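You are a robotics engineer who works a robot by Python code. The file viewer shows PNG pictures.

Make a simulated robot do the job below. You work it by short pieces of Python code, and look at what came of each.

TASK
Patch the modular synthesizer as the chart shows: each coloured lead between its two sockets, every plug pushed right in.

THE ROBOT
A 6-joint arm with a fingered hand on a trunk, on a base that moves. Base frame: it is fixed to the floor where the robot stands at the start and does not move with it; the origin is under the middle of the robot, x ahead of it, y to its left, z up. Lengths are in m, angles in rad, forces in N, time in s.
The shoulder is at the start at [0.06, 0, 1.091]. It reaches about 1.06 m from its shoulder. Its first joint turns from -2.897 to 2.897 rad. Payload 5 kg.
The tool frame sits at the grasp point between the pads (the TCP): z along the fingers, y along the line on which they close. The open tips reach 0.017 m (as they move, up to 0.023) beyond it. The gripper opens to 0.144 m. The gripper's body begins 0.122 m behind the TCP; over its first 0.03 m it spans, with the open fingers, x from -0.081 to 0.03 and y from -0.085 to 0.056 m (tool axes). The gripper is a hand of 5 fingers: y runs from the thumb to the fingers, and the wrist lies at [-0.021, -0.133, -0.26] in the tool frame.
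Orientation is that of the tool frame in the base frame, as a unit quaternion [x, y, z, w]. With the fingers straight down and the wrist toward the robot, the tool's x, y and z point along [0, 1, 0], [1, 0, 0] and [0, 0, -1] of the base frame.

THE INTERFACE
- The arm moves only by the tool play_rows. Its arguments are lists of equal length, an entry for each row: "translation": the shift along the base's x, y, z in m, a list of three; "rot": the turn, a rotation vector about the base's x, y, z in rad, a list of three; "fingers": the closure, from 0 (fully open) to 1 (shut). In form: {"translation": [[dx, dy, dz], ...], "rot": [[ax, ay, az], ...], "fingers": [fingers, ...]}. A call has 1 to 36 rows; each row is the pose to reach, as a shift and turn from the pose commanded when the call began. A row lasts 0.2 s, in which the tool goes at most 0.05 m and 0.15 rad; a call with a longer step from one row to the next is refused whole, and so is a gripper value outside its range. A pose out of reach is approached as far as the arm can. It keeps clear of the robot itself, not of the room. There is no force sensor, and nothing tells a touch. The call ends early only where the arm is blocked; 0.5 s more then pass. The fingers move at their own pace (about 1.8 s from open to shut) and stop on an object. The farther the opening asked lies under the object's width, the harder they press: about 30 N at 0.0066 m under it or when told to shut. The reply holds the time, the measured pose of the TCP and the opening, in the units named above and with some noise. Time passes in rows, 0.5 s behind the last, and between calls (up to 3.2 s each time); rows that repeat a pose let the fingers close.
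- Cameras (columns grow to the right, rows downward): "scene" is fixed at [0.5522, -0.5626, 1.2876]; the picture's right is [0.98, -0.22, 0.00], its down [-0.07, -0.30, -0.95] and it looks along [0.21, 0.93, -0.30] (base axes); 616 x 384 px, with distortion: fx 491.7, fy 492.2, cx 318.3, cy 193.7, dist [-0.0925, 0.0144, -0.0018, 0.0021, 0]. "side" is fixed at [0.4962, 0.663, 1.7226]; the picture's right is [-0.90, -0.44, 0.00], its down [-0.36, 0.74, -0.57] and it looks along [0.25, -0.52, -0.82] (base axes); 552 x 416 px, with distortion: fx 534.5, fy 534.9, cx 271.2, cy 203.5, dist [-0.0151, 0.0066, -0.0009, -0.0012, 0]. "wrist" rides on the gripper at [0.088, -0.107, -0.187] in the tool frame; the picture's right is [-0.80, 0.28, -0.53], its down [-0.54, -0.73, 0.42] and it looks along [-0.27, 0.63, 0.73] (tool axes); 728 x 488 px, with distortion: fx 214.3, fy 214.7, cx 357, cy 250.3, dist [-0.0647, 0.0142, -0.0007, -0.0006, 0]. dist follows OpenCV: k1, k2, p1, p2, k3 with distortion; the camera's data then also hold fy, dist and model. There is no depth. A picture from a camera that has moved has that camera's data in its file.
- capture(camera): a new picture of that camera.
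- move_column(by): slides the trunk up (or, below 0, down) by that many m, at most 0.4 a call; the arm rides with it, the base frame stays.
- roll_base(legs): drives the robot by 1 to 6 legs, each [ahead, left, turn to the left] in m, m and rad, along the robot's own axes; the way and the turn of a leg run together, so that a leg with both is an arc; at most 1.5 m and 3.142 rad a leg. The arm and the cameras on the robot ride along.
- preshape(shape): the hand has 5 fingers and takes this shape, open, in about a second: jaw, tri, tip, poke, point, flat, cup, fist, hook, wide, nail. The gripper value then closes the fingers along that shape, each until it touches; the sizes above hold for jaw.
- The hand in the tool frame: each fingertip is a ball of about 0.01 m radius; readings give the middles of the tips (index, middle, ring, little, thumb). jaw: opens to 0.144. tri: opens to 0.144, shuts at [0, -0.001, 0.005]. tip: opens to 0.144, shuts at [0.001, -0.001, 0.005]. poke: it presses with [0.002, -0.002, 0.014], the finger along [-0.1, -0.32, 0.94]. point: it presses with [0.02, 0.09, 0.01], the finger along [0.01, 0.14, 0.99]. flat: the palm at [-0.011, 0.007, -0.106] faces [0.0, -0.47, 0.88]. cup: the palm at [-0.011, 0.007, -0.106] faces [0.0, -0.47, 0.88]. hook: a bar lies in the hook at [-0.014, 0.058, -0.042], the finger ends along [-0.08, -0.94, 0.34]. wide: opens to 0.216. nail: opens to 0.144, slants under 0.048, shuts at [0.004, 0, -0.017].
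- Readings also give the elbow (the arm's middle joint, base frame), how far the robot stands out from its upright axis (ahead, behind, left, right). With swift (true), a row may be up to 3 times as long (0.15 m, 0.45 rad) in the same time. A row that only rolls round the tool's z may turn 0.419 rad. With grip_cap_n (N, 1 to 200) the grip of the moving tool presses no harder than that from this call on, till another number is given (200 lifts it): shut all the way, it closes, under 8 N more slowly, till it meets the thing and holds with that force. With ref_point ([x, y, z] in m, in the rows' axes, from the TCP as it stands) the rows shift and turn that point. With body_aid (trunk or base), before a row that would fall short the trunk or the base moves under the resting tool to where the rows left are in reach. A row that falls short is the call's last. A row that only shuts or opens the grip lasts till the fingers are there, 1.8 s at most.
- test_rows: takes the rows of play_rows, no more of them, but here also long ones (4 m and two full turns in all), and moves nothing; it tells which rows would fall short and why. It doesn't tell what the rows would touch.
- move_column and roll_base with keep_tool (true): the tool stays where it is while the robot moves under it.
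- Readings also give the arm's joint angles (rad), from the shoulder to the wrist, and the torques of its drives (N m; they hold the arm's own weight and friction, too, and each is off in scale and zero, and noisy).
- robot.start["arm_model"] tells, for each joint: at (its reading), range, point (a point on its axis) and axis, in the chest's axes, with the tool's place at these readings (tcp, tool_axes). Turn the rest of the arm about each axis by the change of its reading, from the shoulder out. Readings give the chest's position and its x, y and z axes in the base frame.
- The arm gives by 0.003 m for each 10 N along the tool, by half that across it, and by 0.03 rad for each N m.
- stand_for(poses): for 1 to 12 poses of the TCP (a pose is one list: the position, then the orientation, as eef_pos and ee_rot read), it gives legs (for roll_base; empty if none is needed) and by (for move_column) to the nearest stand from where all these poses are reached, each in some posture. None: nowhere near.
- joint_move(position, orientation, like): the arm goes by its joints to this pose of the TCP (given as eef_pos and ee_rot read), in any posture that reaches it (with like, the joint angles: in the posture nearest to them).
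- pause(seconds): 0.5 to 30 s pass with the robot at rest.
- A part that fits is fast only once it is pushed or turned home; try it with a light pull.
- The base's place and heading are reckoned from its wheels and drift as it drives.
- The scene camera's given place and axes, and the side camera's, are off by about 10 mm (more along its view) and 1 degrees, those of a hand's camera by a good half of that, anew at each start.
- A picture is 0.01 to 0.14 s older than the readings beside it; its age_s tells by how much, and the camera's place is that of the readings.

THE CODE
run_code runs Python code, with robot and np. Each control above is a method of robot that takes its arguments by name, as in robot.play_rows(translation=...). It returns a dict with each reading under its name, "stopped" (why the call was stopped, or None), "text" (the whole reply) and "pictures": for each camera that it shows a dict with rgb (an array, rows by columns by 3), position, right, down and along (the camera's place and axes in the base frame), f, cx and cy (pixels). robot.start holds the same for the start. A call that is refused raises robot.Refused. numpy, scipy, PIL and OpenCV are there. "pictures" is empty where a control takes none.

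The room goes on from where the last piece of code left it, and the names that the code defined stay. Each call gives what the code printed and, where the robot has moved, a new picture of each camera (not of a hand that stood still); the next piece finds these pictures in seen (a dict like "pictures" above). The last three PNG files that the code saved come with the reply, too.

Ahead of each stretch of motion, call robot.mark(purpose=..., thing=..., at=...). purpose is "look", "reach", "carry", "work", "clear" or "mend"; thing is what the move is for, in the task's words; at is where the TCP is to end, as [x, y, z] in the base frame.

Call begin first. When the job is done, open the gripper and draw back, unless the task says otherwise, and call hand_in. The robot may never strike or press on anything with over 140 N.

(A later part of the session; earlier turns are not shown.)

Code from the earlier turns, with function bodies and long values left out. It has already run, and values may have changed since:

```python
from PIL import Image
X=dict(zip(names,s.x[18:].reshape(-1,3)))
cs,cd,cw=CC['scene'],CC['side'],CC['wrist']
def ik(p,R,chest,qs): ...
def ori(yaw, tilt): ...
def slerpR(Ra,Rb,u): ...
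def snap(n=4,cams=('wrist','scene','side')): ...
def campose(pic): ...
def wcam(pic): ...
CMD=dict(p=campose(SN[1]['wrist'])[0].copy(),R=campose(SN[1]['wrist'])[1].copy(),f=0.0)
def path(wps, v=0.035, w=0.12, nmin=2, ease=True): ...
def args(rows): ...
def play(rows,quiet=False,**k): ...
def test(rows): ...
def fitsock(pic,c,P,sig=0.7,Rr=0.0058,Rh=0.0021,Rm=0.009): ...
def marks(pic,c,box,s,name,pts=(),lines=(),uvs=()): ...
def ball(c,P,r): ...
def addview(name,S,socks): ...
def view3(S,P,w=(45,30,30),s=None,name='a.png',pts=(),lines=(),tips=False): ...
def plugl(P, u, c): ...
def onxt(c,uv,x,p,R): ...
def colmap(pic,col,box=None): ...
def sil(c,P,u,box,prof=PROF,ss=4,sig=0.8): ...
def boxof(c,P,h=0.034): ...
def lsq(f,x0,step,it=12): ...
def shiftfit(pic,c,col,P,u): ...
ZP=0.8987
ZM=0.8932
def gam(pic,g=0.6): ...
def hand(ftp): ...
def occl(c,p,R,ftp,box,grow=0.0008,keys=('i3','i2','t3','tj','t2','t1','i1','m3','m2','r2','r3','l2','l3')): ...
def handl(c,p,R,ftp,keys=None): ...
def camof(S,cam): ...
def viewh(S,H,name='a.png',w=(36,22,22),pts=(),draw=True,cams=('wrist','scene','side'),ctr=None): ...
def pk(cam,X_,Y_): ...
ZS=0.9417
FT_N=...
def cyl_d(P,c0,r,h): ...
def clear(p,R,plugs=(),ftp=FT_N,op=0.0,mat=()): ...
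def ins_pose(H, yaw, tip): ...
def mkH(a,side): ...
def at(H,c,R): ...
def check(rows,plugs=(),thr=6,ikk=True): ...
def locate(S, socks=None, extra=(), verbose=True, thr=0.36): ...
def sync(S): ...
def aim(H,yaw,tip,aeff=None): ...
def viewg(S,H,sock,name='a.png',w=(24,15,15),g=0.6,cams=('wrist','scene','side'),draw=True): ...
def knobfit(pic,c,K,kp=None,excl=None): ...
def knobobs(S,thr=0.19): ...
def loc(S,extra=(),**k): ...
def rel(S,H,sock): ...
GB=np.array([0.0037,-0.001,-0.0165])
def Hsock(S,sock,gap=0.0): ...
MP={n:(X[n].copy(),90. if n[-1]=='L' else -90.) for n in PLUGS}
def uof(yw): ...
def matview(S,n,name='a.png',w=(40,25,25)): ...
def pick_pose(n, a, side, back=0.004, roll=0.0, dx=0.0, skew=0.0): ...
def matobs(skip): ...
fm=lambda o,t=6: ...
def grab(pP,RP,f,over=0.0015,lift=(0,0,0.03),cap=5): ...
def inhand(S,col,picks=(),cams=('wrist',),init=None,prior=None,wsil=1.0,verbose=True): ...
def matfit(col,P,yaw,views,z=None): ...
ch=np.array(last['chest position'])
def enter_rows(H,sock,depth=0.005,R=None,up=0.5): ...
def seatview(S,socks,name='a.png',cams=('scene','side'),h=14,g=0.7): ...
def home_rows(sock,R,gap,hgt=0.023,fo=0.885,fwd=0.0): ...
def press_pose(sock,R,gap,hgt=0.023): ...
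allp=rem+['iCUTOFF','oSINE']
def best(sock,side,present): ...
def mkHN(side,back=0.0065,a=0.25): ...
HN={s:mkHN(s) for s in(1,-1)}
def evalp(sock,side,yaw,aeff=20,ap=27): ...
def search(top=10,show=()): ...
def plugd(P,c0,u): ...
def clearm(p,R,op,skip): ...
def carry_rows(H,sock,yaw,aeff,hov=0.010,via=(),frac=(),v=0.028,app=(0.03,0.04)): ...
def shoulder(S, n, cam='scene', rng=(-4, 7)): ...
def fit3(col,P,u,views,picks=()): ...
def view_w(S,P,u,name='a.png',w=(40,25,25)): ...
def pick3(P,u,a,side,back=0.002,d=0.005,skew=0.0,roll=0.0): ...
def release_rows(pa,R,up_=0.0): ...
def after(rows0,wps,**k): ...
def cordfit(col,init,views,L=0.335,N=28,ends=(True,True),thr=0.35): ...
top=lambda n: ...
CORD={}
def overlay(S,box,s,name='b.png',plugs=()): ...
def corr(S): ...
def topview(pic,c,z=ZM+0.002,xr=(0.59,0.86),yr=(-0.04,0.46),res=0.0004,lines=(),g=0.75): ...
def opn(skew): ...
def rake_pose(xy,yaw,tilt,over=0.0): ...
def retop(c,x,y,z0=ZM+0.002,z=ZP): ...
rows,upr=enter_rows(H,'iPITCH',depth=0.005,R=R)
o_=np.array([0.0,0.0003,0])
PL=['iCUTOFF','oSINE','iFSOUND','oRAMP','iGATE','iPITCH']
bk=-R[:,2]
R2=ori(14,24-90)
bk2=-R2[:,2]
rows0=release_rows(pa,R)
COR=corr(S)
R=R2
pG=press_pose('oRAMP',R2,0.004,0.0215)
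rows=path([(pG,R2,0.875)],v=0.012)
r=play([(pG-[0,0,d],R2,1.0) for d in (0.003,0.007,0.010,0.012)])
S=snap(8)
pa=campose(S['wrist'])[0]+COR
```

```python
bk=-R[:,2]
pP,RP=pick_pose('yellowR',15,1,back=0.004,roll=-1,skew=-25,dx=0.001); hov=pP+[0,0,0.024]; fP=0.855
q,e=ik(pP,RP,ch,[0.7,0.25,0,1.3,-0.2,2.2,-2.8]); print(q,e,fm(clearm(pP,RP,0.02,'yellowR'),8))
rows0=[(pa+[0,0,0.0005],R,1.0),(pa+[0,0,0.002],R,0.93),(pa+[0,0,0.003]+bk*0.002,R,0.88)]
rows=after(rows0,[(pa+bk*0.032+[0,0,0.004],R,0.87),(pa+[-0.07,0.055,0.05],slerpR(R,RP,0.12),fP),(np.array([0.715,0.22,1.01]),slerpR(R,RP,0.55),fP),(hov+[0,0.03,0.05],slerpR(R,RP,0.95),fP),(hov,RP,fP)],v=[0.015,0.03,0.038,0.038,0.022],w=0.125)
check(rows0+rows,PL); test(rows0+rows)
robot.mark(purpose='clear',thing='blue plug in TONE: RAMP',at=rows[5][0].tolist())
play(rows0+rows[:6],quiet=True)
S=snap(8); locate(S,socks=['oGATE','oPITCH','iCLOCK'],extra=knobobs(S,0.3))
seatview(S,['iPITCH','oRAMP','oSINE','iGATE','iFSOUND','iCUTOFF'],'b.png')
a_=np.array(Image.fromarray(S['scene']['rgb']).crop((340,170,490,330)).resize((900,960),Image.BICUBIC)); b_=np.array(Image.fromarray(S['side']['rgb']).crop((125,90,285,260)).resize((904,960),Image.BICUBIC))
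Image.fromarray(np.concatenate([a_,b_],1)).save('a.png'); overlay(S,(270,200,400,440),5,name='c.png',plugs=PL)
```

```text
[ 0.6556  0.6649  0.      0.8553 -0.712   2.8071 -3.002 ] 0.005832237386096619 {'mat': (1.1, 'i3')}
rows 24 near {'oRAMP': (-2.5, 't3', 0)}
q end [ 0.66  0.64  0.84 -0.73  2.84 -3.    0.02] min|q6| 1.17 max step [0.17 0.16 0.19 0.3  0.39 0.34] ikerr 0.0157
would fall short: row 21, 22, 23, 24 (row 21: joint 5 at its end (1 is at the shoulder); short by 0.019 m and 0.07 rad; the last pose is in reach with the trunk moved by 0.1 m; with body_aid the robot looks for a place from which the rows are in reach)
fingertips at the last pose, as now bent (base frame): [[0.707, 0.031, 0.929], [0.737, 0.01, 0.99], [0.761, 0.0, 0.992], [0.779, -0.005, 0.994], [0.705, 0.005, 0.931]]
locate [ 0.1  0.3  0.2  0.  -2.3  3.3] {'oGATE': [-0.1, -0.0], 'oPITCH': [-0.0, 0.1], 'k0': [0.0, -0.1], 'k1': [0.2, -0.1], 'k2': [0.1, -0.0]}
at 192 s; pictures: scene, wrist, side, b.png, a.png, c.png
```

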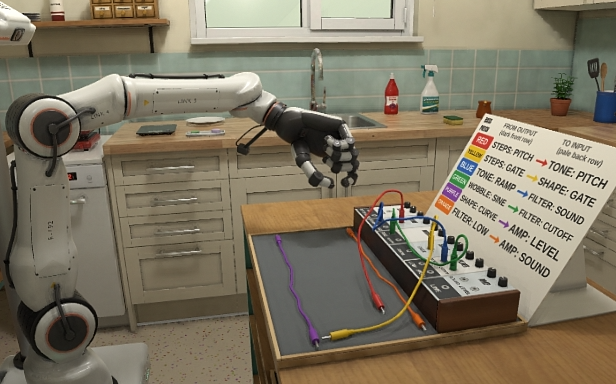

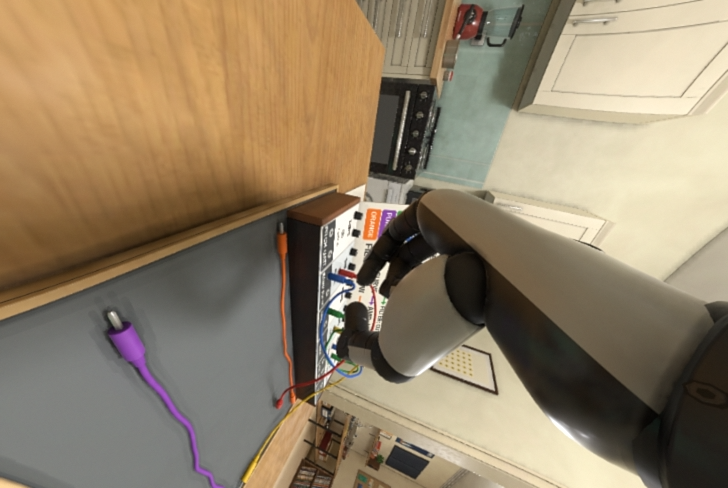

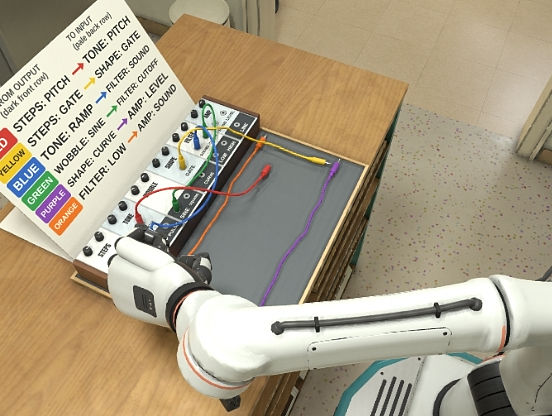

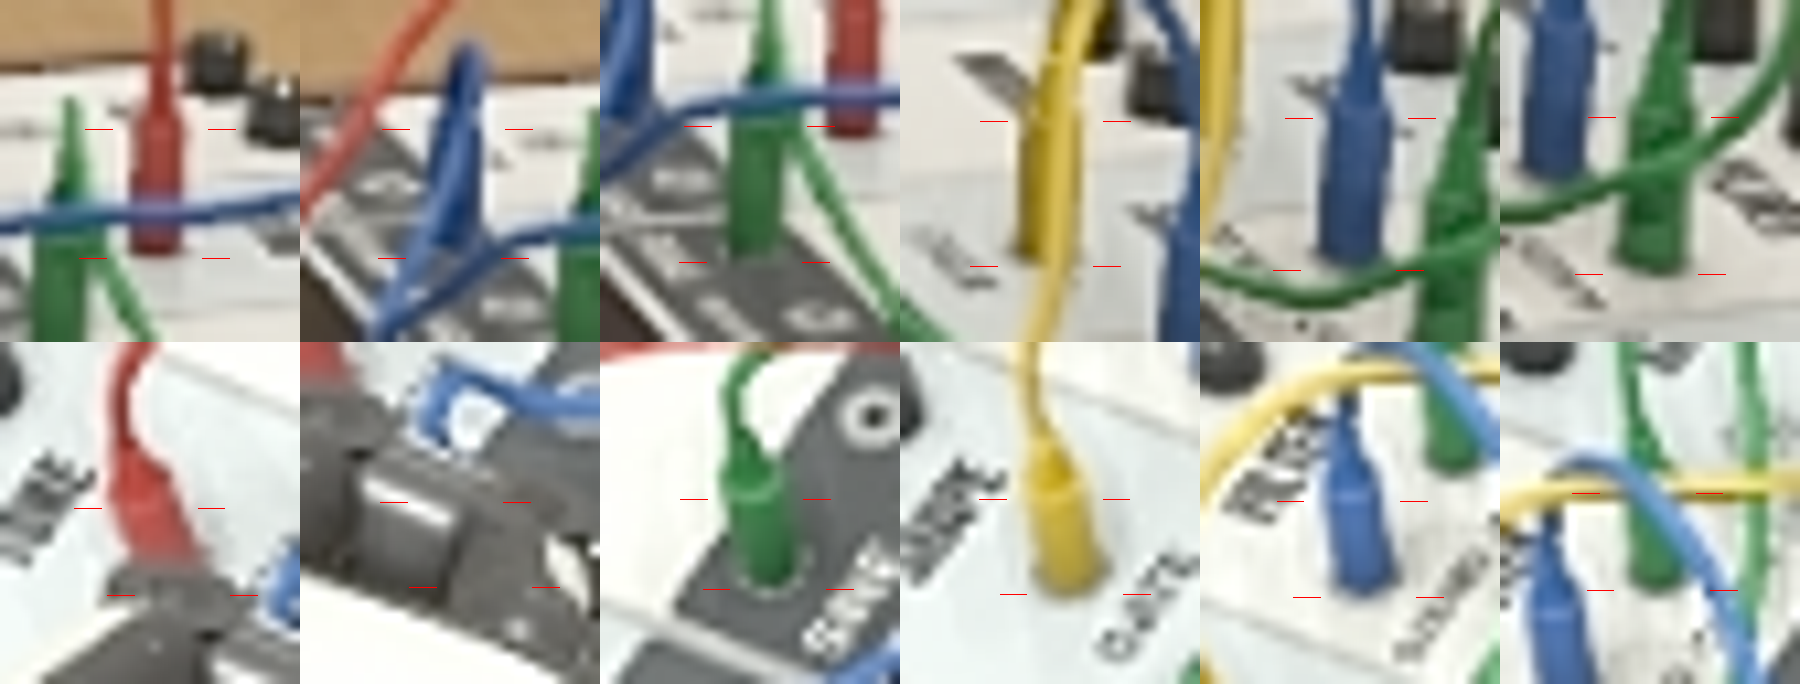

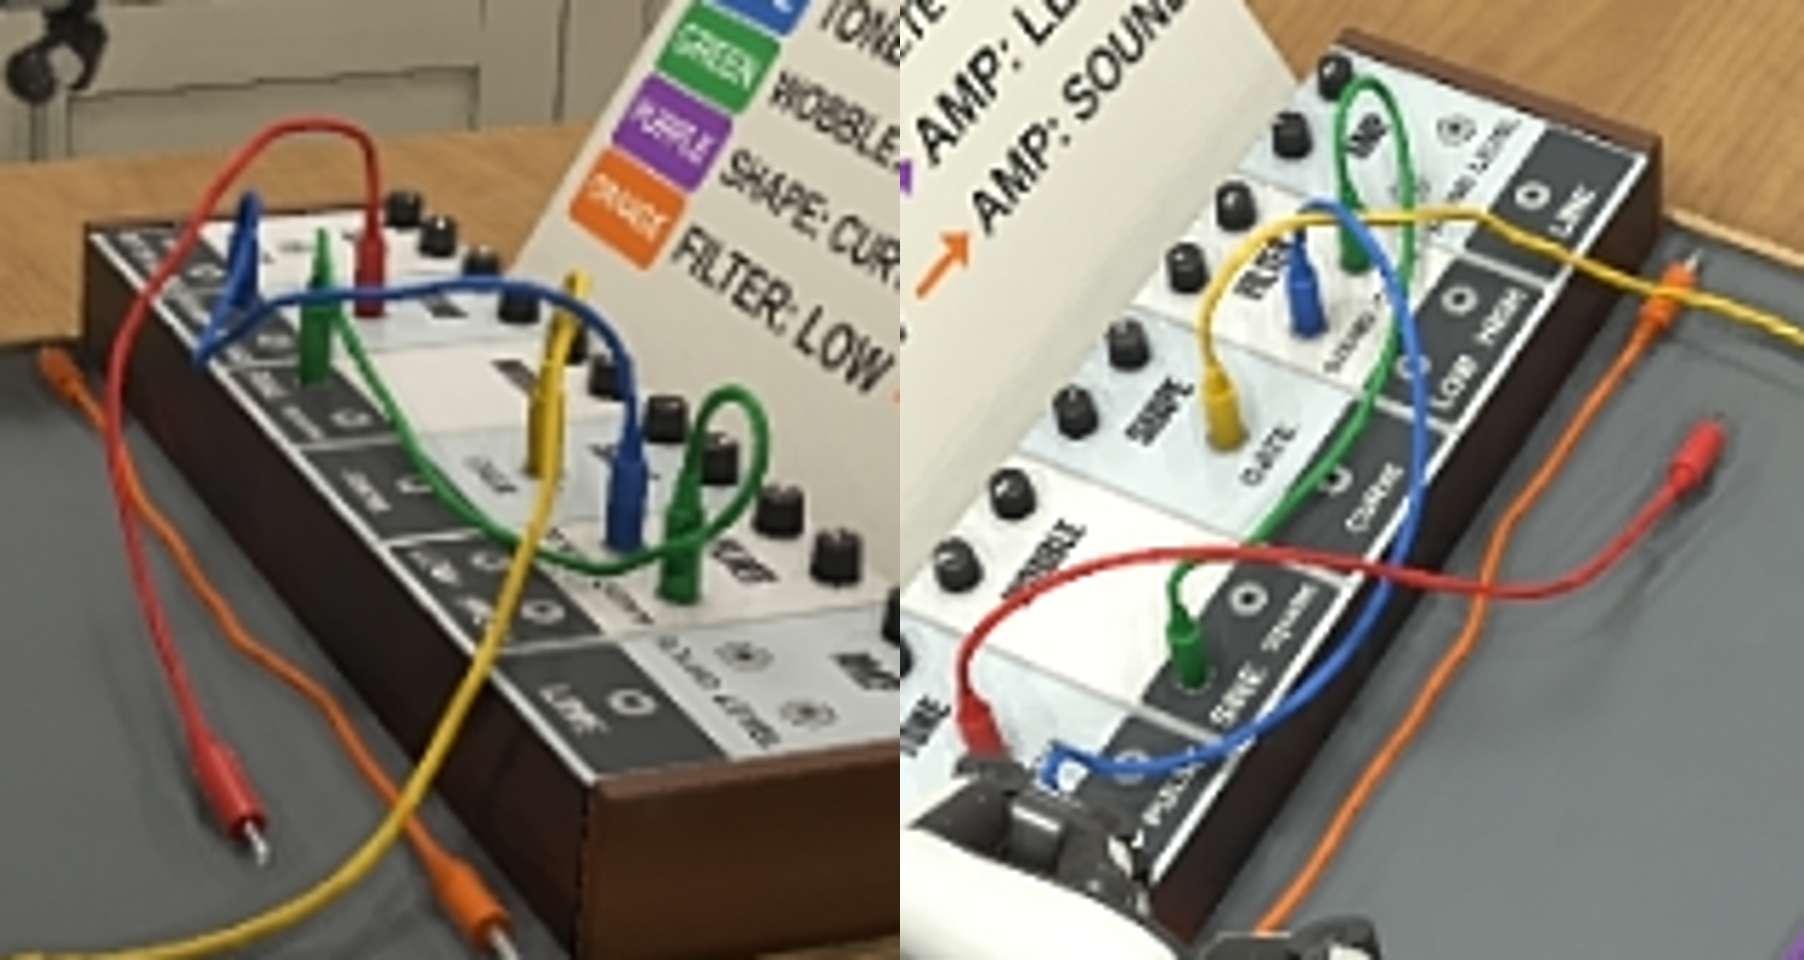

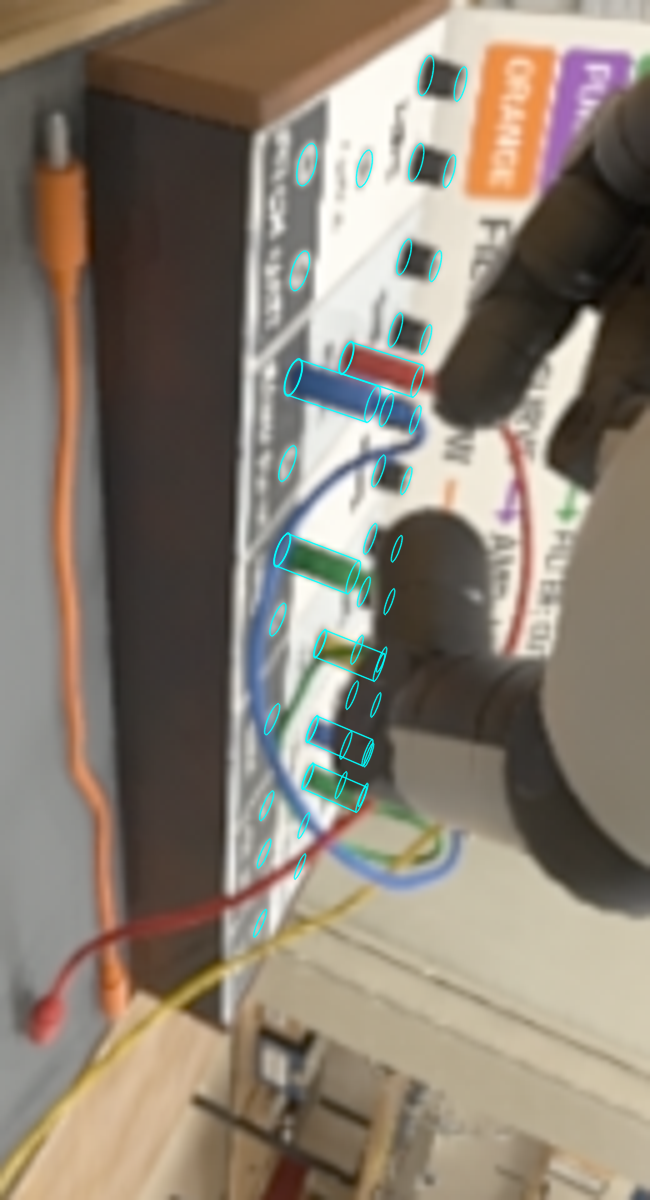

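```python
o=matfit('yellow',*MP['yellowR'],[(S['scene'],cs),(S['side'],cd)]); print(o); MP['yellowR']=(o[0],o[1])
Pr,ur=fit3('red',np.array([0.785,0.09,ZP]),uof(-95),[(S['scene'],cs),(S['side'],cd)]); MP['redR']=(Pr,np.degrees(np.arctan2(ur[1],ur[0])))
for skew in (0,-10,-20):
    pP,RP=pick_pose('yellowR',17,-1,back=0.005,roll=0,skew=skew); q,e=ik(pP,RP,ch,[0,0,0,1.7,0,1.8,1.5]); print(skew,q.round(2),e,fm(clearm(pP,RP,0.02,'yellowR'),8))
HR=mkHN(-1,0.006,0.3)
for sock in ('oGATE','oPITCH'):
  for yaw in (-130,-120,-110,-100):
    for ae in (18,22,26):
        p_,R_=aim(HR,yaw,X[sock]-[0,0,0.018],ae); q,e=ik(p_,R_,ch,[-0.4,0,0,1.9,-1.4,0.6,2.8])
        print(sock,yaw,ae,q.round(2),round(e,4),fm(clear(p_,R_,PL+(['oGATE'] if sock=='oPITCH' else []),op=0.002,mat=matobs('')),10))
```

```text
(array([0.7013, 0.0157, 0.8987]), 187.24941904232037, 0.118248650911965)
centre [0.7822 0.0878 0.9019] h 8.7 yaw -87.8 pitch -12.6 tip h 2.9 rms 0.076
0 [ 0.24  0.18  0.    1.52 -1.25  1.77  0.64] 6.630788660493504e-12 {'mat': (1.3, 'i3')}
-10 [ 0.24  0.26  0.    1.43 -1.32  1.94  0.68] 3.91860532966456e-10 {'mat': (1.3, 'i3')}
-20 [ 0.25  0.33  0.    1.33 -1.39  2.12  0.69] 6.041367924201665e-15 {'mat': (1.3, 'i3')}
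oGATE -130 18 [-0.58  0.6   0.    1.26 -2.08  2.34  2.47] 0.0 {'mat': (8.0, 'l1'), 'case': (-0.4, 'm2'), 'orangeL': (9.0, 'l2')}
oGATE -130 22 [-0.57  0.6   0.    1.23 -2.03  2.34  2.41] 0.0 {'case': (1.4, 'm2')}
oGATE -130 26 [-0.56  0.6   0.    1.19 -1.99  2.34  2.34] 0.0 {'case': (3.5, 'm2')}
oGATE -120 18 [-0.59  0.46  0.    1.48 -1.96  2.06  2.67] 0.0 {'mat': (8.0, 'l1'), 'case': (1.7, 'm2')}
oGATE -120 22 [-0.58  0.45  0.    1.45 -1.9   2.05  2.59] 0.0 {'case': (2.7, 'm2')}
oGATE -120 26 [-0.57  0.45  0.    1.41 -1.85  2.05  2.52] 0.0 {'case': (4.2, 'm2'), 'oRAMP': (8.2, 'i3')}
oGATE -110 18 [-0.59  0.33  0.    1.67 -1.9   1.81  2.8 ] 0.0 {'mat': (8.0, 'l1'), 'case': (3.3, 'm2'), 'oRAMP': (8.2, 'i3')}
oGATE -110 22 [-0.58  0.32  0.    1.64 -1.84  1.8   2.72] 0.0 {'case': (3.9, 'm2'), 'oRAMP': (5.7, 'i3')}
oGATE -110 26 [-0.57  0.32  0.    1.6  -1.78  1.8   2.63] 0.0 {'case': (5.0, 'm2'), 'oRAMP': (3.1, 'i3')}
oGATE -100 18 [-0.57  0.2   0.    1.84 -1.88  1.57  2.91] 0.0 {'mat': (8.0, 'l1'), 'case': (4.1, 'm2'), 'oRAMP': (2.5, 'i2')}
oGATE -100 22 [-0.56  0.2   0.    1.8  -1.81  1.56  2.82] 0.0 {'case': (4.4, 'm2'), 'oRAMP': (-0.2, 'i2')}
oGATE -100 26 [-0.55  0.2   0.    1.76 -1.74  1.56  2.72] 0.0 {'case': (5.3, 'm2'), 'oRAMP': (-2.9, 'i2')}
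oPITCH -130 18 [-0.63  0.66  0.    1.17 -2.14  2.44  2.38] 0.0 {'mat': (8.0, 'l1'), 'case': (-0.2, 'm2')}
oPITCH -130 22 [-0.62  0.66  0.    1.13 -2.1   2.43  2.32] 0.0 {'case': (1.6, 'm2')}
oPITCH -130 26 [-0.6   0.66  0.    1.09 -2.06  2.44  2.25] 0.0 {'case': (3.7, 'm2'), 'oGATE': (9.6, 'i3')}
oPITCH -120 18 [-0.64  0.51  0.    1.4  -1.98  2.14  2.61] 0.0 {'mat': (8.0, 'l1'), 'case': (1.9, 'm2')}
oPITCH -120 22 [-0.63  0.51  0.    1.37 -1.93  2.13  2.54] 0.0 {'case': (2.9, 'm2'), 'oGATE': (8.2, 'i3')}
oPITCH -120 26 [-0.62  0.51  0.    1.33 -1.89  2.13  2.46] 0.0 {'case': (4.4, 'm2'), 'oGATE': (5.7, 'i3')}
oPITCH -110 18 [-0.64  0.38  0.    1.6  -1.91  1.88  2.76] 0.0 {'mat': (8.0, 'l1'), 'case': (3.6, 'm2'), 'oGATE': (6.1, 'i3')}
oPITCH -110 22 [-0.63  0.37  0.    1.57 -1.85  1.87  2.68] 0.0 {'case': (4.1, 'm2'), 'oGATE': (3.7, 'i3')}
oPITCH -110 26 [-0.62  0.37  0.    1.52 -1.8   1.87  2.6 ] 0.0 {'case': (5.2, 'm2'), 'oGATE': (1.1, 'i3')}
oPITCH -100 18 [-0.62  0.25  0.    1.78 -1.88  1.64  2.88] 0.0 {'mat': (8.0, 'l1'), 'case': (4.4, 'm2'), 'oGATE': (1.1, 'i3')}
oPITCH -100 22 [-0.61  0.24  0.    1.74 -1.81  1.63  2.79] 0.0 {'case': (4.7, 'm2'), 'oGATE': (-1.4, 'i3')}
oPITCH -100 26 [-0.6   0.25  0.    1.7  -1.75  1.62  2.69] 0.0 {'case': (5.5, 'm2'), 'oGATE': (-3.9, 'i3')}
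at 192 s; pictures: none, as the robot has not moved
```

```python
pP,RP=pick_pose('yellowR',17,-1,back=0.005,roll=0,skew=0); hov=pP+[0,0,0.024]; fP=0.865; R0=CMD['R']
rows=path([(np.array([0.725,0.25,1.02]),slerpR(R0,RP,0.45),fP),(hov+[-0.003,0.04,0.055],slerpR(R0,RP,0.95),fP),(hov,RP,fP)],v=[0.038,0.038,0.022],w=0.13)
check(rows,PL); test(rows)
CORD['red']=cordfit('red',[top('iPITCH'),(0.905,0.31,1.01),(0.88,0.285,1.025),(0.84,0.23,0.99),(0.80,0.17,0.935),(0.783,0.13,0.915),Pr-ur*0.022],[(S['scene'],cs),(S['side'],cd)],L=0.315,ends=(True,False))
CORD['blue']=cordfit('blue',[top('iFSOUND'),(0.905,0.12,1.0),(0.875,0.125,1.0),(0.845,0.17,0.97),(0.835,0.25,0.955),(0.855,0.305,0.965),(0.868,0.325,0.99),top('oRAMP')],[(S['scene'],cs),(S['side'],cd)],L=0.315)
Py,yw=MP['yellowR']
CORD['yellow']=cordfit('yellow',[top('iGATE'),(0.908,0.165,1.005),(0.885,0.125,0.995),(0.85,0.07,0.96),(0.80,0.03,0.92),(0.76,0.02,0.902),Py-uof(yw)*0.022],[(S['scene'],cs),(S['side'],cd)],L=0.315,ends=(True,False))
for k in ('red','blue','yellow'): print(k,np.round((CORD[k][::2]-[0,0,ZS])*1e3).astype(int).tolist())
def cordclear(p,R_,op=0.0):
    f=np.array(FT_N,float).copy(); f[0,1]+=op/2; f[4,1]-=op/2; out={}
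    for k,(a,b,r_) in hand(f).items():
        P=p+(a[None]+np.linspace(0,1,7)[:,None]*(b-a))@R_.T
        for c_,Q in CORD.items():
            Q=np.r_[Q,(Q[1:]+Q[:-1])/2]; d=round(float(np.linalg.norm(P[:,None]-Q[None],axis=2).min()-r_-0.002)*1e3,1)
            if c_ not in out or d<out[c_][0]: out[c_]=(d,k)
    return out
print([fm(cordclear(p_,R_,0.02),20) for p_,R_,f_ in rows+[(pP,RP,0)]])
a_=marks(S['scene'],cs,(330,165,490,345),4,None,lines=list(CORD.values())); b_=marks(S['side'],cd,(120,85,340,265),4,None,lines=list(CORD.values()))
Image.fromarray(np.concatenate([a_,b_],1)).save('a.png')
```

```text
rows 20 near {}
q end [ 0.24  0.19  1.46 -1.28  1.83  0.58  0.  ] min|q6| 1.31 max step [0.08 0.03 0.03 0.04 0.09 0.06] ikerr 0.0
every row is in reach
fingertips at the last pose, as now bent (base frame): [[0.709, -0.004, 0.928], [0.705, 0.021, 0.981], [0.685, 0.024, 1.0], [0.672, 0.024, 1.013], [0.703, 0.038, 0.93]]
red len 0.324
blue len 0.317
yellow len 0.324
red [[910, 316, 35], [907, 310, 57], [894, 297, 72], [876, 283, 80], [857, 269, 81], [838, 256, 75], [822, 242, 64], [806, 229, 51], [793, 216, 36], [785, 200, 20], [782, 183, 3], [782, 165, -13], [783, 144, -25], [782, 121, -33]]
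blue [[911, 123, 35], [904, 123, 59], [887, 129, 74], [867, 140, 76], [849, 155, 70], [834, 172, 63], [824, 192, 55], [819, 211, 43], [822, 230, 29], [828, 249, 18], [836, 270, 11], [847, 290, 10], [861, 307, 16], [870, 325, 27]]
yellow [[911, 176, 35], [913, 169, 58], [906, 150, 70], [893, 130, 69], [881, 112, 58], [872, 94, 45], [862, 78, 31], [849, 66, 14], [835, 55, -2], [820, 43, -16], [802, 31, -28], [782, 24, -37], [759, 21, -43], [735, 19, -44]]
[{}, {}, {}, {}, {}, {}, {}, {}, {}, {}, {}, {}, {}, {}, {}, {}, {}, {}, {}, {}, {'yellow': (17.5, 'i3')}]
at 192 s; pictures: scene, wrist, side, a.png
```

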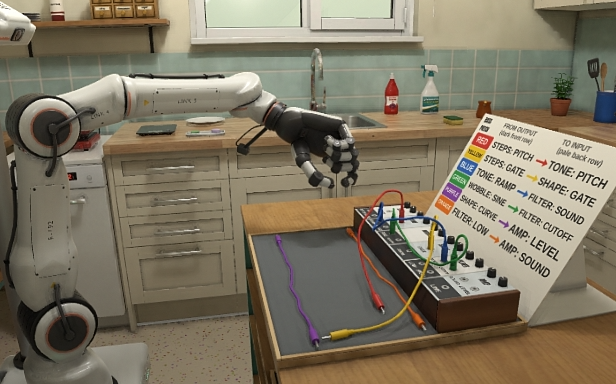

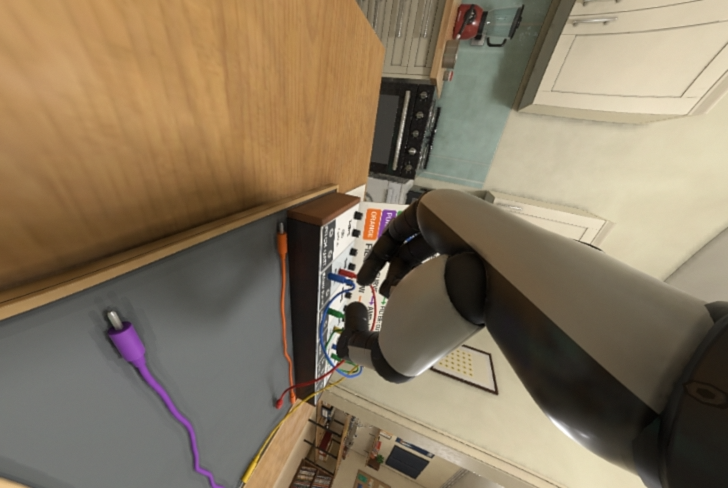

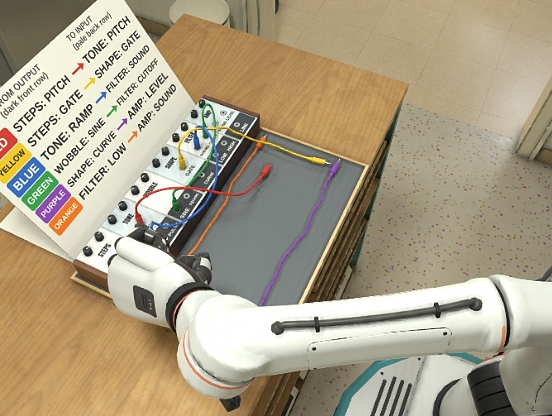

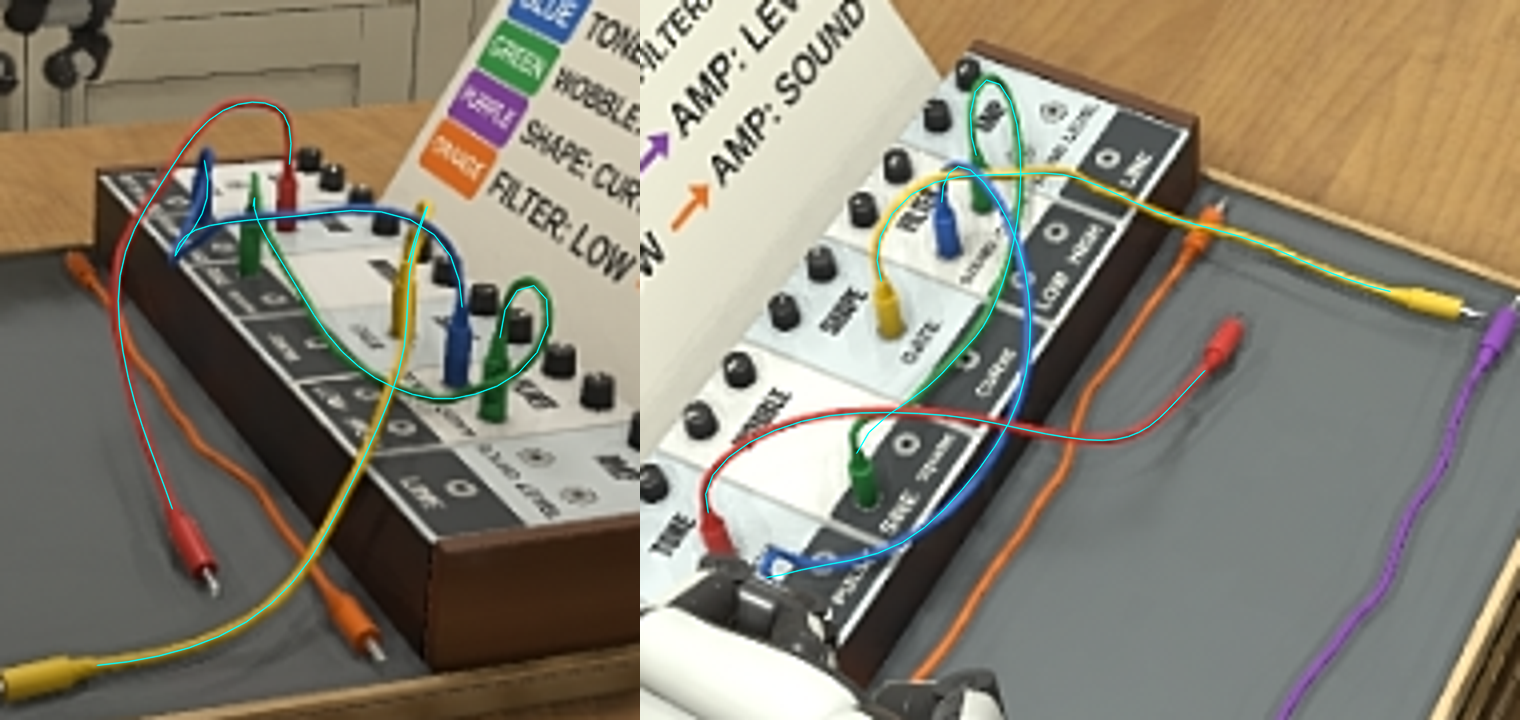

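```python
robot.mark(purpose='reach',thing='yellow lead, second plug',at=pP.tolist())
r=play(rows)
S=snap(5); locate(S,extra=knobobs(S,0.25))
matview(S,'yellowR',w=(30,25,25)); p,R_=campose(S['wrist']); print((p-CMD['p'])*1e3,corr(S)*1e3)
```

```text
t 196.7 rows 20 pos [0.6982 0.0141 0.9133] err mm [ 0.3 -0.8 -0.1] rot err [-0.005 -0.001  0.004] open 0.02 idx [ 0.0035  0.0197 -0.0164] thumb [ 0.0034 -0.0215 -0.0178] q [0.248, 0.18, 0.0, 1.47, -1.279, 1.82, 0.581] chest [0.1759, 0.2795, 0.8202]
locate [-1.4 -0.4 -0.   0.2 -0.3 -0.9] {'oLINE': [0.0, 0.0]}
[-0.7369  0.3102 -0.7884] [-1.4389 -0.4393 -0.0171]
at 197 s; pictures: scene, wrist, side, a.png
```

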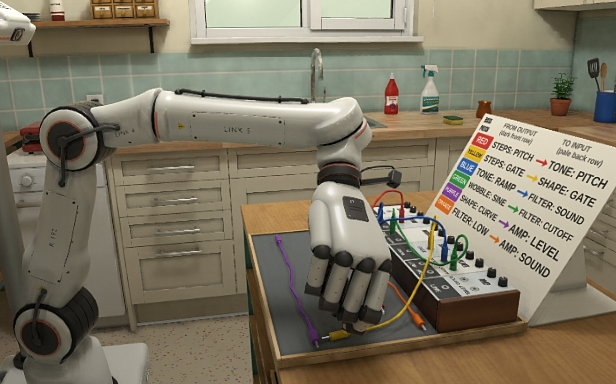

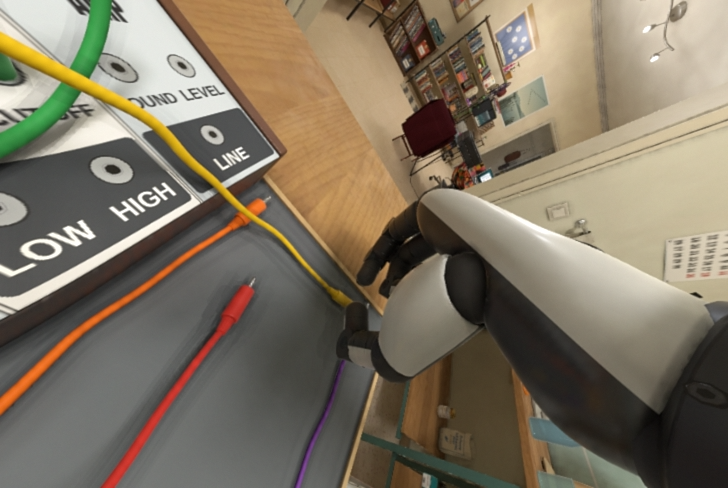

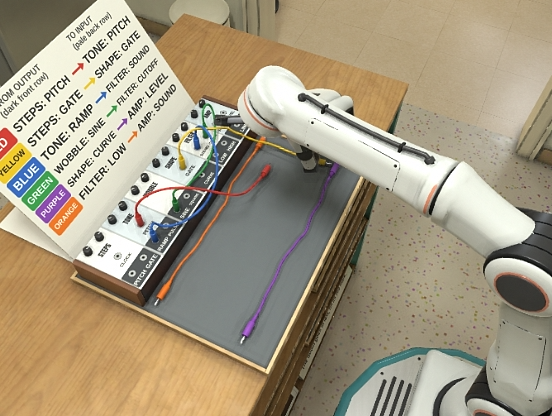

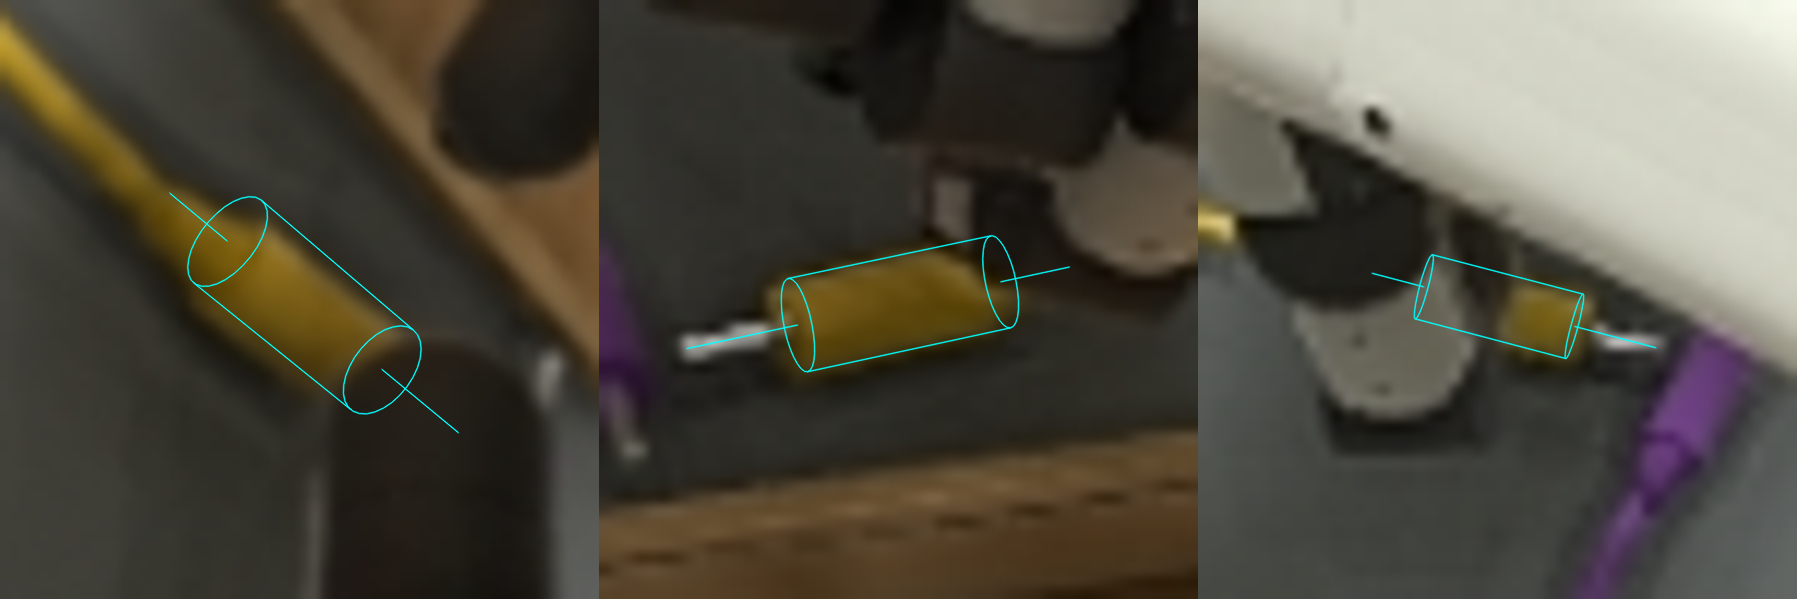

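```python
pP2=pP+[0.0,0.0012,0]
L=grab(pP2,RP,fP,over=0.0012)
r=play([(CMD['p'],CMD['R'],1.0)]*2,grip_cap_n=15)
robot.mark(purpose='carry',thing='yellow lead, second plug to STEPS: GATE',at=(X['oGATE']+[0,0,0.04]).tolist())
p=CMD['p'].copy(); L=[(p+np.array([0.004*k*k,0.012*k*k,0.032*k]),RP,1.0) for k in (0.15,0.4,0.7,1.0)]
r=play(L)
S=snap(5)
H=inhand(S,'yellow',cams=('wrist','scene'),init=mkHN(-1,0.005,0.3),prior=np.array([.003,.001,.0012,.15,.1]))
viewg(S,H,'oGATE',w=(28,20,18))
```

```text
t 198.1 rows 6 pos [0.6985 0.0157 0.8886] err mm [ 0.6 -0.4  0.4] rot err [-0.005 -0.001  0.004] open 0.0202 idx [ 0.0035  0.0197 -0.0164] thumb [ 0.0034 -0.0215 -0.0178] q [0.244, 0.182, 0.0, 1.525, -1.257, 1.765, 0.646] chest [0.1759, 0.2795, 0.8203]
 torques [-0.08, -23.11, -0.64, -15.62, -2.08, -0.88, 0.2]
t 199.6 rows 1 pos [0.6984 0.0159 0.8884] err mm [ 0.5 -0.2  0.2] rot err [ 0.003 -0.005  0.001] open 0.0056 idx [ 0.0051  0.0115 -0.0157] thumb [ 0.003  -0.0148 -0.0174] q [0.248, 0.18, 0.0, 1.524, -1.246, 1.763, 0.644] chest [0.1758, 0.2794, 0.8202]
t 200.5 rows 2 pos [0.6987 0.0162 0.8887] err mm [0.8 0.1 0.5] rot err [ 0.001 -0.005  0.003] open 0.0039 idx [ 0.0051  0.0115 -0.0157] thumb [ 0.0031 -0.0143 -0.0177] q [0.248, 0.18, 0.0, 1.524, -1.248, 1.763, 0.642] chest [0.1758, 0.2795, 0.8202]
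t 201.8 rows 4 pos [0.7028 0.0285 0.9215] err mm [0.9 0.4 1.3] rot err [ 0.001 -0.005  0.003] open 0.0039 idx [ 0.0047  0.0108 -0.0158] thumb [ 0.0018 -0.0155 -0.0174] q [0.222, 0.182, 0.0, 1.445, -1.292, 1.866, 0.565] chest [0.1759, 0.2795, 0.8202]
centre [ 0.9 -2.9 -9. ] a 5.7 b 3.6 tip [-25.9  -1.2  -6.3] pick res []
at 202 s; pictures: scene, wrist, side, a.png
```

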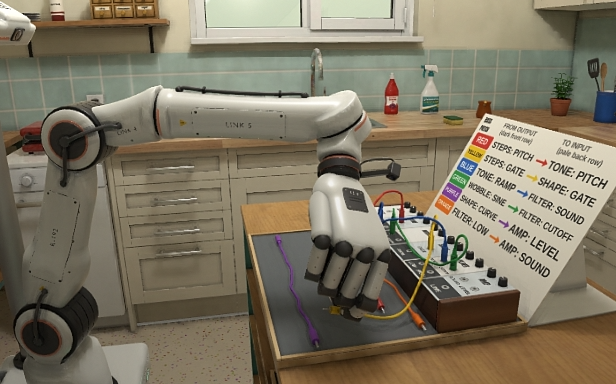

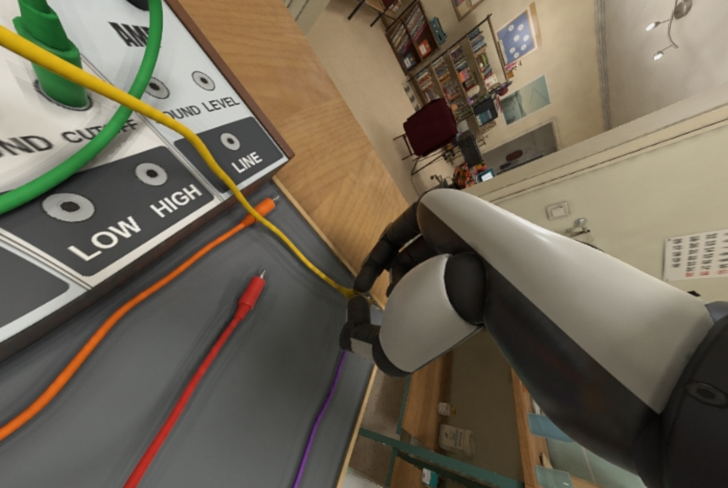

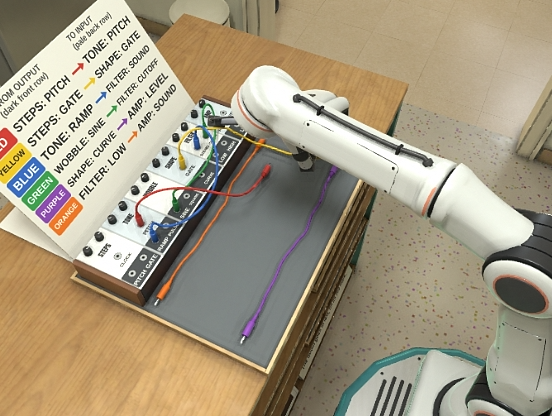

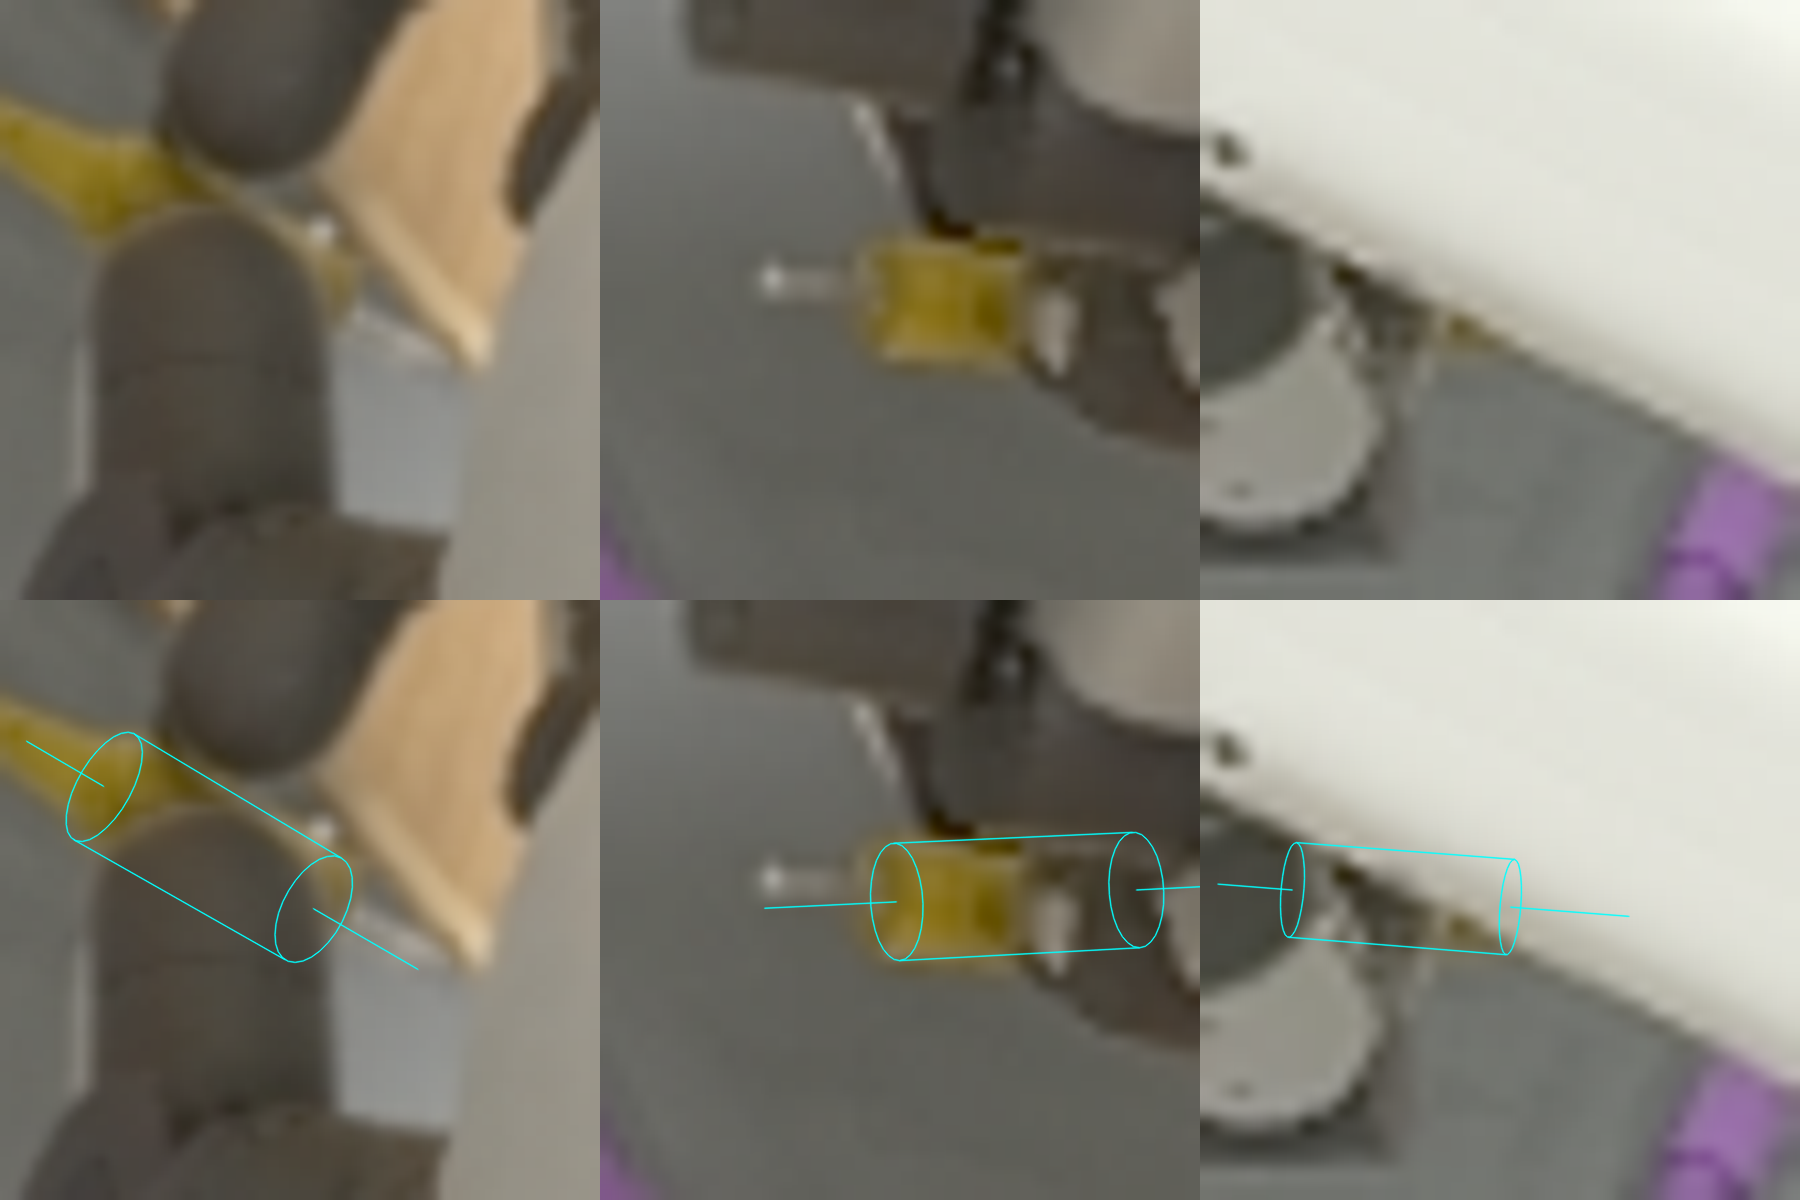

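```python
picks=[('scene',.027,pk('scene',760,279),0.5),('scene',.013,pk('scene',885,298),0.5),('wrist',-.013,pk('wrist',105,188),0.6),('wrist',.023,pk('wrist',420,345),0.6)]
H=inhand(S,'yellow',cams=('scene',),init=(H[0],np.array([-1,0.03,-0.05])),picks=picks,wsil=0.3,prior=np.array([.003,.001,.002,.3,.1]))
for y in (0.03,0.06,0.09):
    for yaw in (55,62,70):
        MP['t']=(np.array([0.70,y,ZP]),yaw+90); p_,R_=pick_pose('t',14,1,back=0.004); q,e=ik(p_,R_,ch,[0.7,0.25,0,1.3,-0.2,2.2,-2.8]); q2,e2=ik(p_+[0,0,0.035],R_,ch,q); MP.pop('t')
        print(y,yaw,q.round(2),q2.round(2),round(e+e2,4),fm(cordclear(p_,R_,0.02),20).get('red'))
for sock in ('oLOW','oCURVE','oGATE','oPITCH'):
    for yaw in (60,70,80,90):
        p_,R_=aim(HN[1],yaw,X[sock]-[0,0,0.018],21); q,e=ik(p_,R_,ch,[0.4,0.1,0,1.8,1.7,1.0,-2.8])
        print(sock,yaw,q.round(2),round(e,4),fm(clear(p_,R_,[n for n in allp if n!=sock],op=0.002),10))
```

```text
centre [-0.5 -2.  -8.4] a -2.3 b 3.1 tip [-27.4  -0.5  -9.4] pick res [[0.0, 0.1], [0.3, -0.3], [0.1, 0.2], [-0.2, 0.1]]
0.03 55 [ 0.72  0.49  0.    1.12 -0.18  2.26 -2.36] [ 0.72  0.5   0.    1.02 -0.25  2.39 -2.39] 0.0 None
0.03 62 [ 0.7   0.54  0.    1.05 -0.3   2.4  -2.52] [ 0.7   0.56  0.    0.93 -0.4   2.56 -2.58] 0.0 None
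0.03 70 [ 0.68  0.6   0.    0.96 -0.47  2.58 -2.75] [ 0.68  0.63  0.    0.83 -0.65  2.82 -2.89] 0.0 None
0.06 55 [ 0.69  0.43  0.    1.22 -0.13  2.18 -2.29] [ 0.69  0.43  0.    1.13 -0.19  2.3  -2.32] 0.0 None
0.06 62 [ 0.67  0.48  0.    1.15 -0.23  2.31 -2.45] [ 0.67  0.49  0.    1.05 -0.31  2.45 -2.49] 0.0 None
0.06 70 [ 0.64  0.53  0.    1.07 -0.38  2.47 -2.64] [ 0.64  0.55  0.    0.96 -0.49  2.65 -2.73] 0.0 None
0.09 55 [ 0.65  0.37  0.    1.31 -0.08  2.11 -2.24] [ 0.65  0.37  0.    1.22 -0.14  2.22 -2.25] 0.0 None
0.09 62 [ 0.63  0.41  0.    1.24 -0.18  2.23 -2.38] [ 0.63  0.42  0.    1.14 -0.24  2.35 -2.41] 0.0 (16.6, 'r1')
0.09 70 [ 0.6   0.47  0.    1.16 -0.3   2.38 -2.56] [ 0.6   0.48  0.    1.06 -0.39  2.53 -2.62] 0.0 (15.1, 'r1')
oLOW 60 [ 0.37 -0.08  0.    1.94  1.22  0.57 -3.  ] 0.023 {'case': (5.6, 'i2'), 'oCURVE': (-12.2, 'i2')}
oLOW 70 [ 0.43 -0.02  0.    1.84  1.04  0.81 -3.  ] 0.0409 {'case': (5.6, 'i2'), 'oCURVE': (-8.0, 'i2')}
oLOW 80 [ 0.46  0.05  0.    1.71  0.88  1.03 -3.  ] 0.0636 {'case': (5.6, 'i2'), 'oCURVE': (-1.1, 'i2')}
oLOW 90 [ 0.48  0.14  0.    1.57  0.75  1.22 -3.  ] 0.0898 {'case': (5.6, 'i2'), 'oCURVE': (4.8, 'i2')}
oCURVE 60 [ 0.26 -0.13  0.    2.01  1.31  0.44 -3.  ] 0.0171 {'case': (5.7, 'i2'), 'oSINE': (3.3, 'i1')}
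oCURVE 70 [ 0.33 -0.08  0.    1.92  1.12  0.7  -3.  ] 0.0323 {'case': (5.7, 'i2')}
oCURVE 80 [ 0.37 -0.02  0.    1.81  0.95  0.93 -3.  ] 0.0535 {'case': (5.7, 'i2'), 'oLOW': (5.6, 'tj')}
oCURVE 90 [ 0.39  0.06  0.    1.67  0.81  1.13 -3.  ] 0.0786 {'case': (5.7, 'i2'), 'oLOW': (-3.0, 'tj')}
oGATE 60 [-0.23 -0.14  0.    2.07  0.83 -0.11 -2.09] 0.0 {'case': (5.6, 'i2'), 'oPITCH': (-5.3, 'i3')}
oGATE 70 [-0.12 -0.15  0.    2.05  1.48  0.23 -3.  ] 0.0114 {'case': (5.6, 'i2'), 'oRAMP': (5.8, 't3'), 'oPITCH': (-11.0, 'i3')}
oGATE 80 [-0.02 -0.12  0.    2.    1.26  0.52 -3.  ] 0.0205 {'case': (5.6, 'i2'), 'oRAMP': (0.2, 't3'), 'oPITCH': (-12.1, 'i3')}
oGATE 90 [ 0.04 -0.07  0.    1.9   1.07  0.77 -3.  ] 0.0376 {'case': (5.6, 'i2'), 'oRAMP': (-5.5, 't3'), 'oPITCH': (-6.4, 'i3')}
oPITCH 60 [-0.31 -0.12  0.    2.05  1.2  -0.19 -2.4 ] 0.0 {'case': (6.3, 'i3'), 'oGATE': (7.7, 't3')}
oPITCH 70 [-0.2  -0.14  0.    2.03  1.55  0.15 -3.  ] 0.0107 {'case': (6.4, 'i3'), 'oGATE': (3.3, 't3')}
oPITCH 80 [-0.1  -0.12  0.    2.    1.32  0.44 -3.  ] 0.0169 {'case': (6.4, 'i3'), 'oGATE': (-1.3, 't3')}
oPITCH 90 [-0.02 -0.07  0.    1.92  1.12  0.7  -3.  ] 0.0318 {'case': (6.4, 'i3'), 'oRAMP': (8.7, 'tj'), 'oGATE': (-6.8, 't3')}
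at 202 s; pictures: none, as the robot has not moved
```

```python
RL=ori(158+90,2); pL=np.array([0.70,0.052,ZP])-RL@H[0]
low=min((pL+RL@np.array([xx,yy,-0.0066]))[2] for xx in(-0.006,0.014) for yy in(-0.006,0.004)); print('nail height',(low-ZM)*1e3); pL[2]+=max(0,ZM-low)-0.0003
robot.mark(purpose='mend',thing='yellow plug: lay it down for a new pinch',at=pL.tolist())
rows=path([(pL+[0,-0.003,0.014],RL,1.0),(pL,RL,1.0)],v=[0.012,0.008],w=0.11)
rows+=[(pL,RL,0.93),(pL,RL,0.86),(pL+[0,0,0.004],RL,0.86),(pL+[0,0,0.015],RL,0.86),(pL+[0,0,0.028],RL,0.86),(pL+[0,0,0.034],RL,0.86)]
check(rows,PL,thr=0); test(rows)
r=play(rows)
S=snap(5)
Py,uy=fit3('yellow',np.array([0.70,0.052,ZP]),uof(160),[(S['scene'],cs),(S['side'],cd),(S['wrist'],camof(S,'wrist'))])
view_w(S,Py,uy,w=(30,25,25))
```

```text
nail height 3.5369544020529275
rows 16 near {}
q end [ 0.19  0.13  1.5  -1.29  1.98  1.13  0.  ] min|q6| 1.88 max step [0.   0.01 0.03 0.02 0.04 0.11] ikerr 0.0
every row is in reach
fingertips at the last pose, as now bent (base frame): [[0.7, 0.038, 0.941], [0.687, 0.059, 1.008], [0.666, 0.071, 1.016], [0.651, 0.078, 1.022], [0.708, 0.063, 0.942]]
t 206.4 rows 16 pos [0.7007 0.0505 0.9241] err mm [0.7 0.6 0. ] rot err [-0.004 -0.001  0.004] open 0.0197 idx [ 0.0035  0.0215 -0.0149] thumb [ 0.0026 -0.0215 -0.0182] q [0.194, 0.12, 0.0, 1.504, -1.286, 1.967, 1.134] chest [0.1758, 0.2796, 0.8202]
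centre [0.7042 0.0488 0.8979] h 4.7 yaw 166.5 pitch 0.4 tip h 4.9 rms 0.208
at 206 s; pictures: scene, wrist, side, a.png
```

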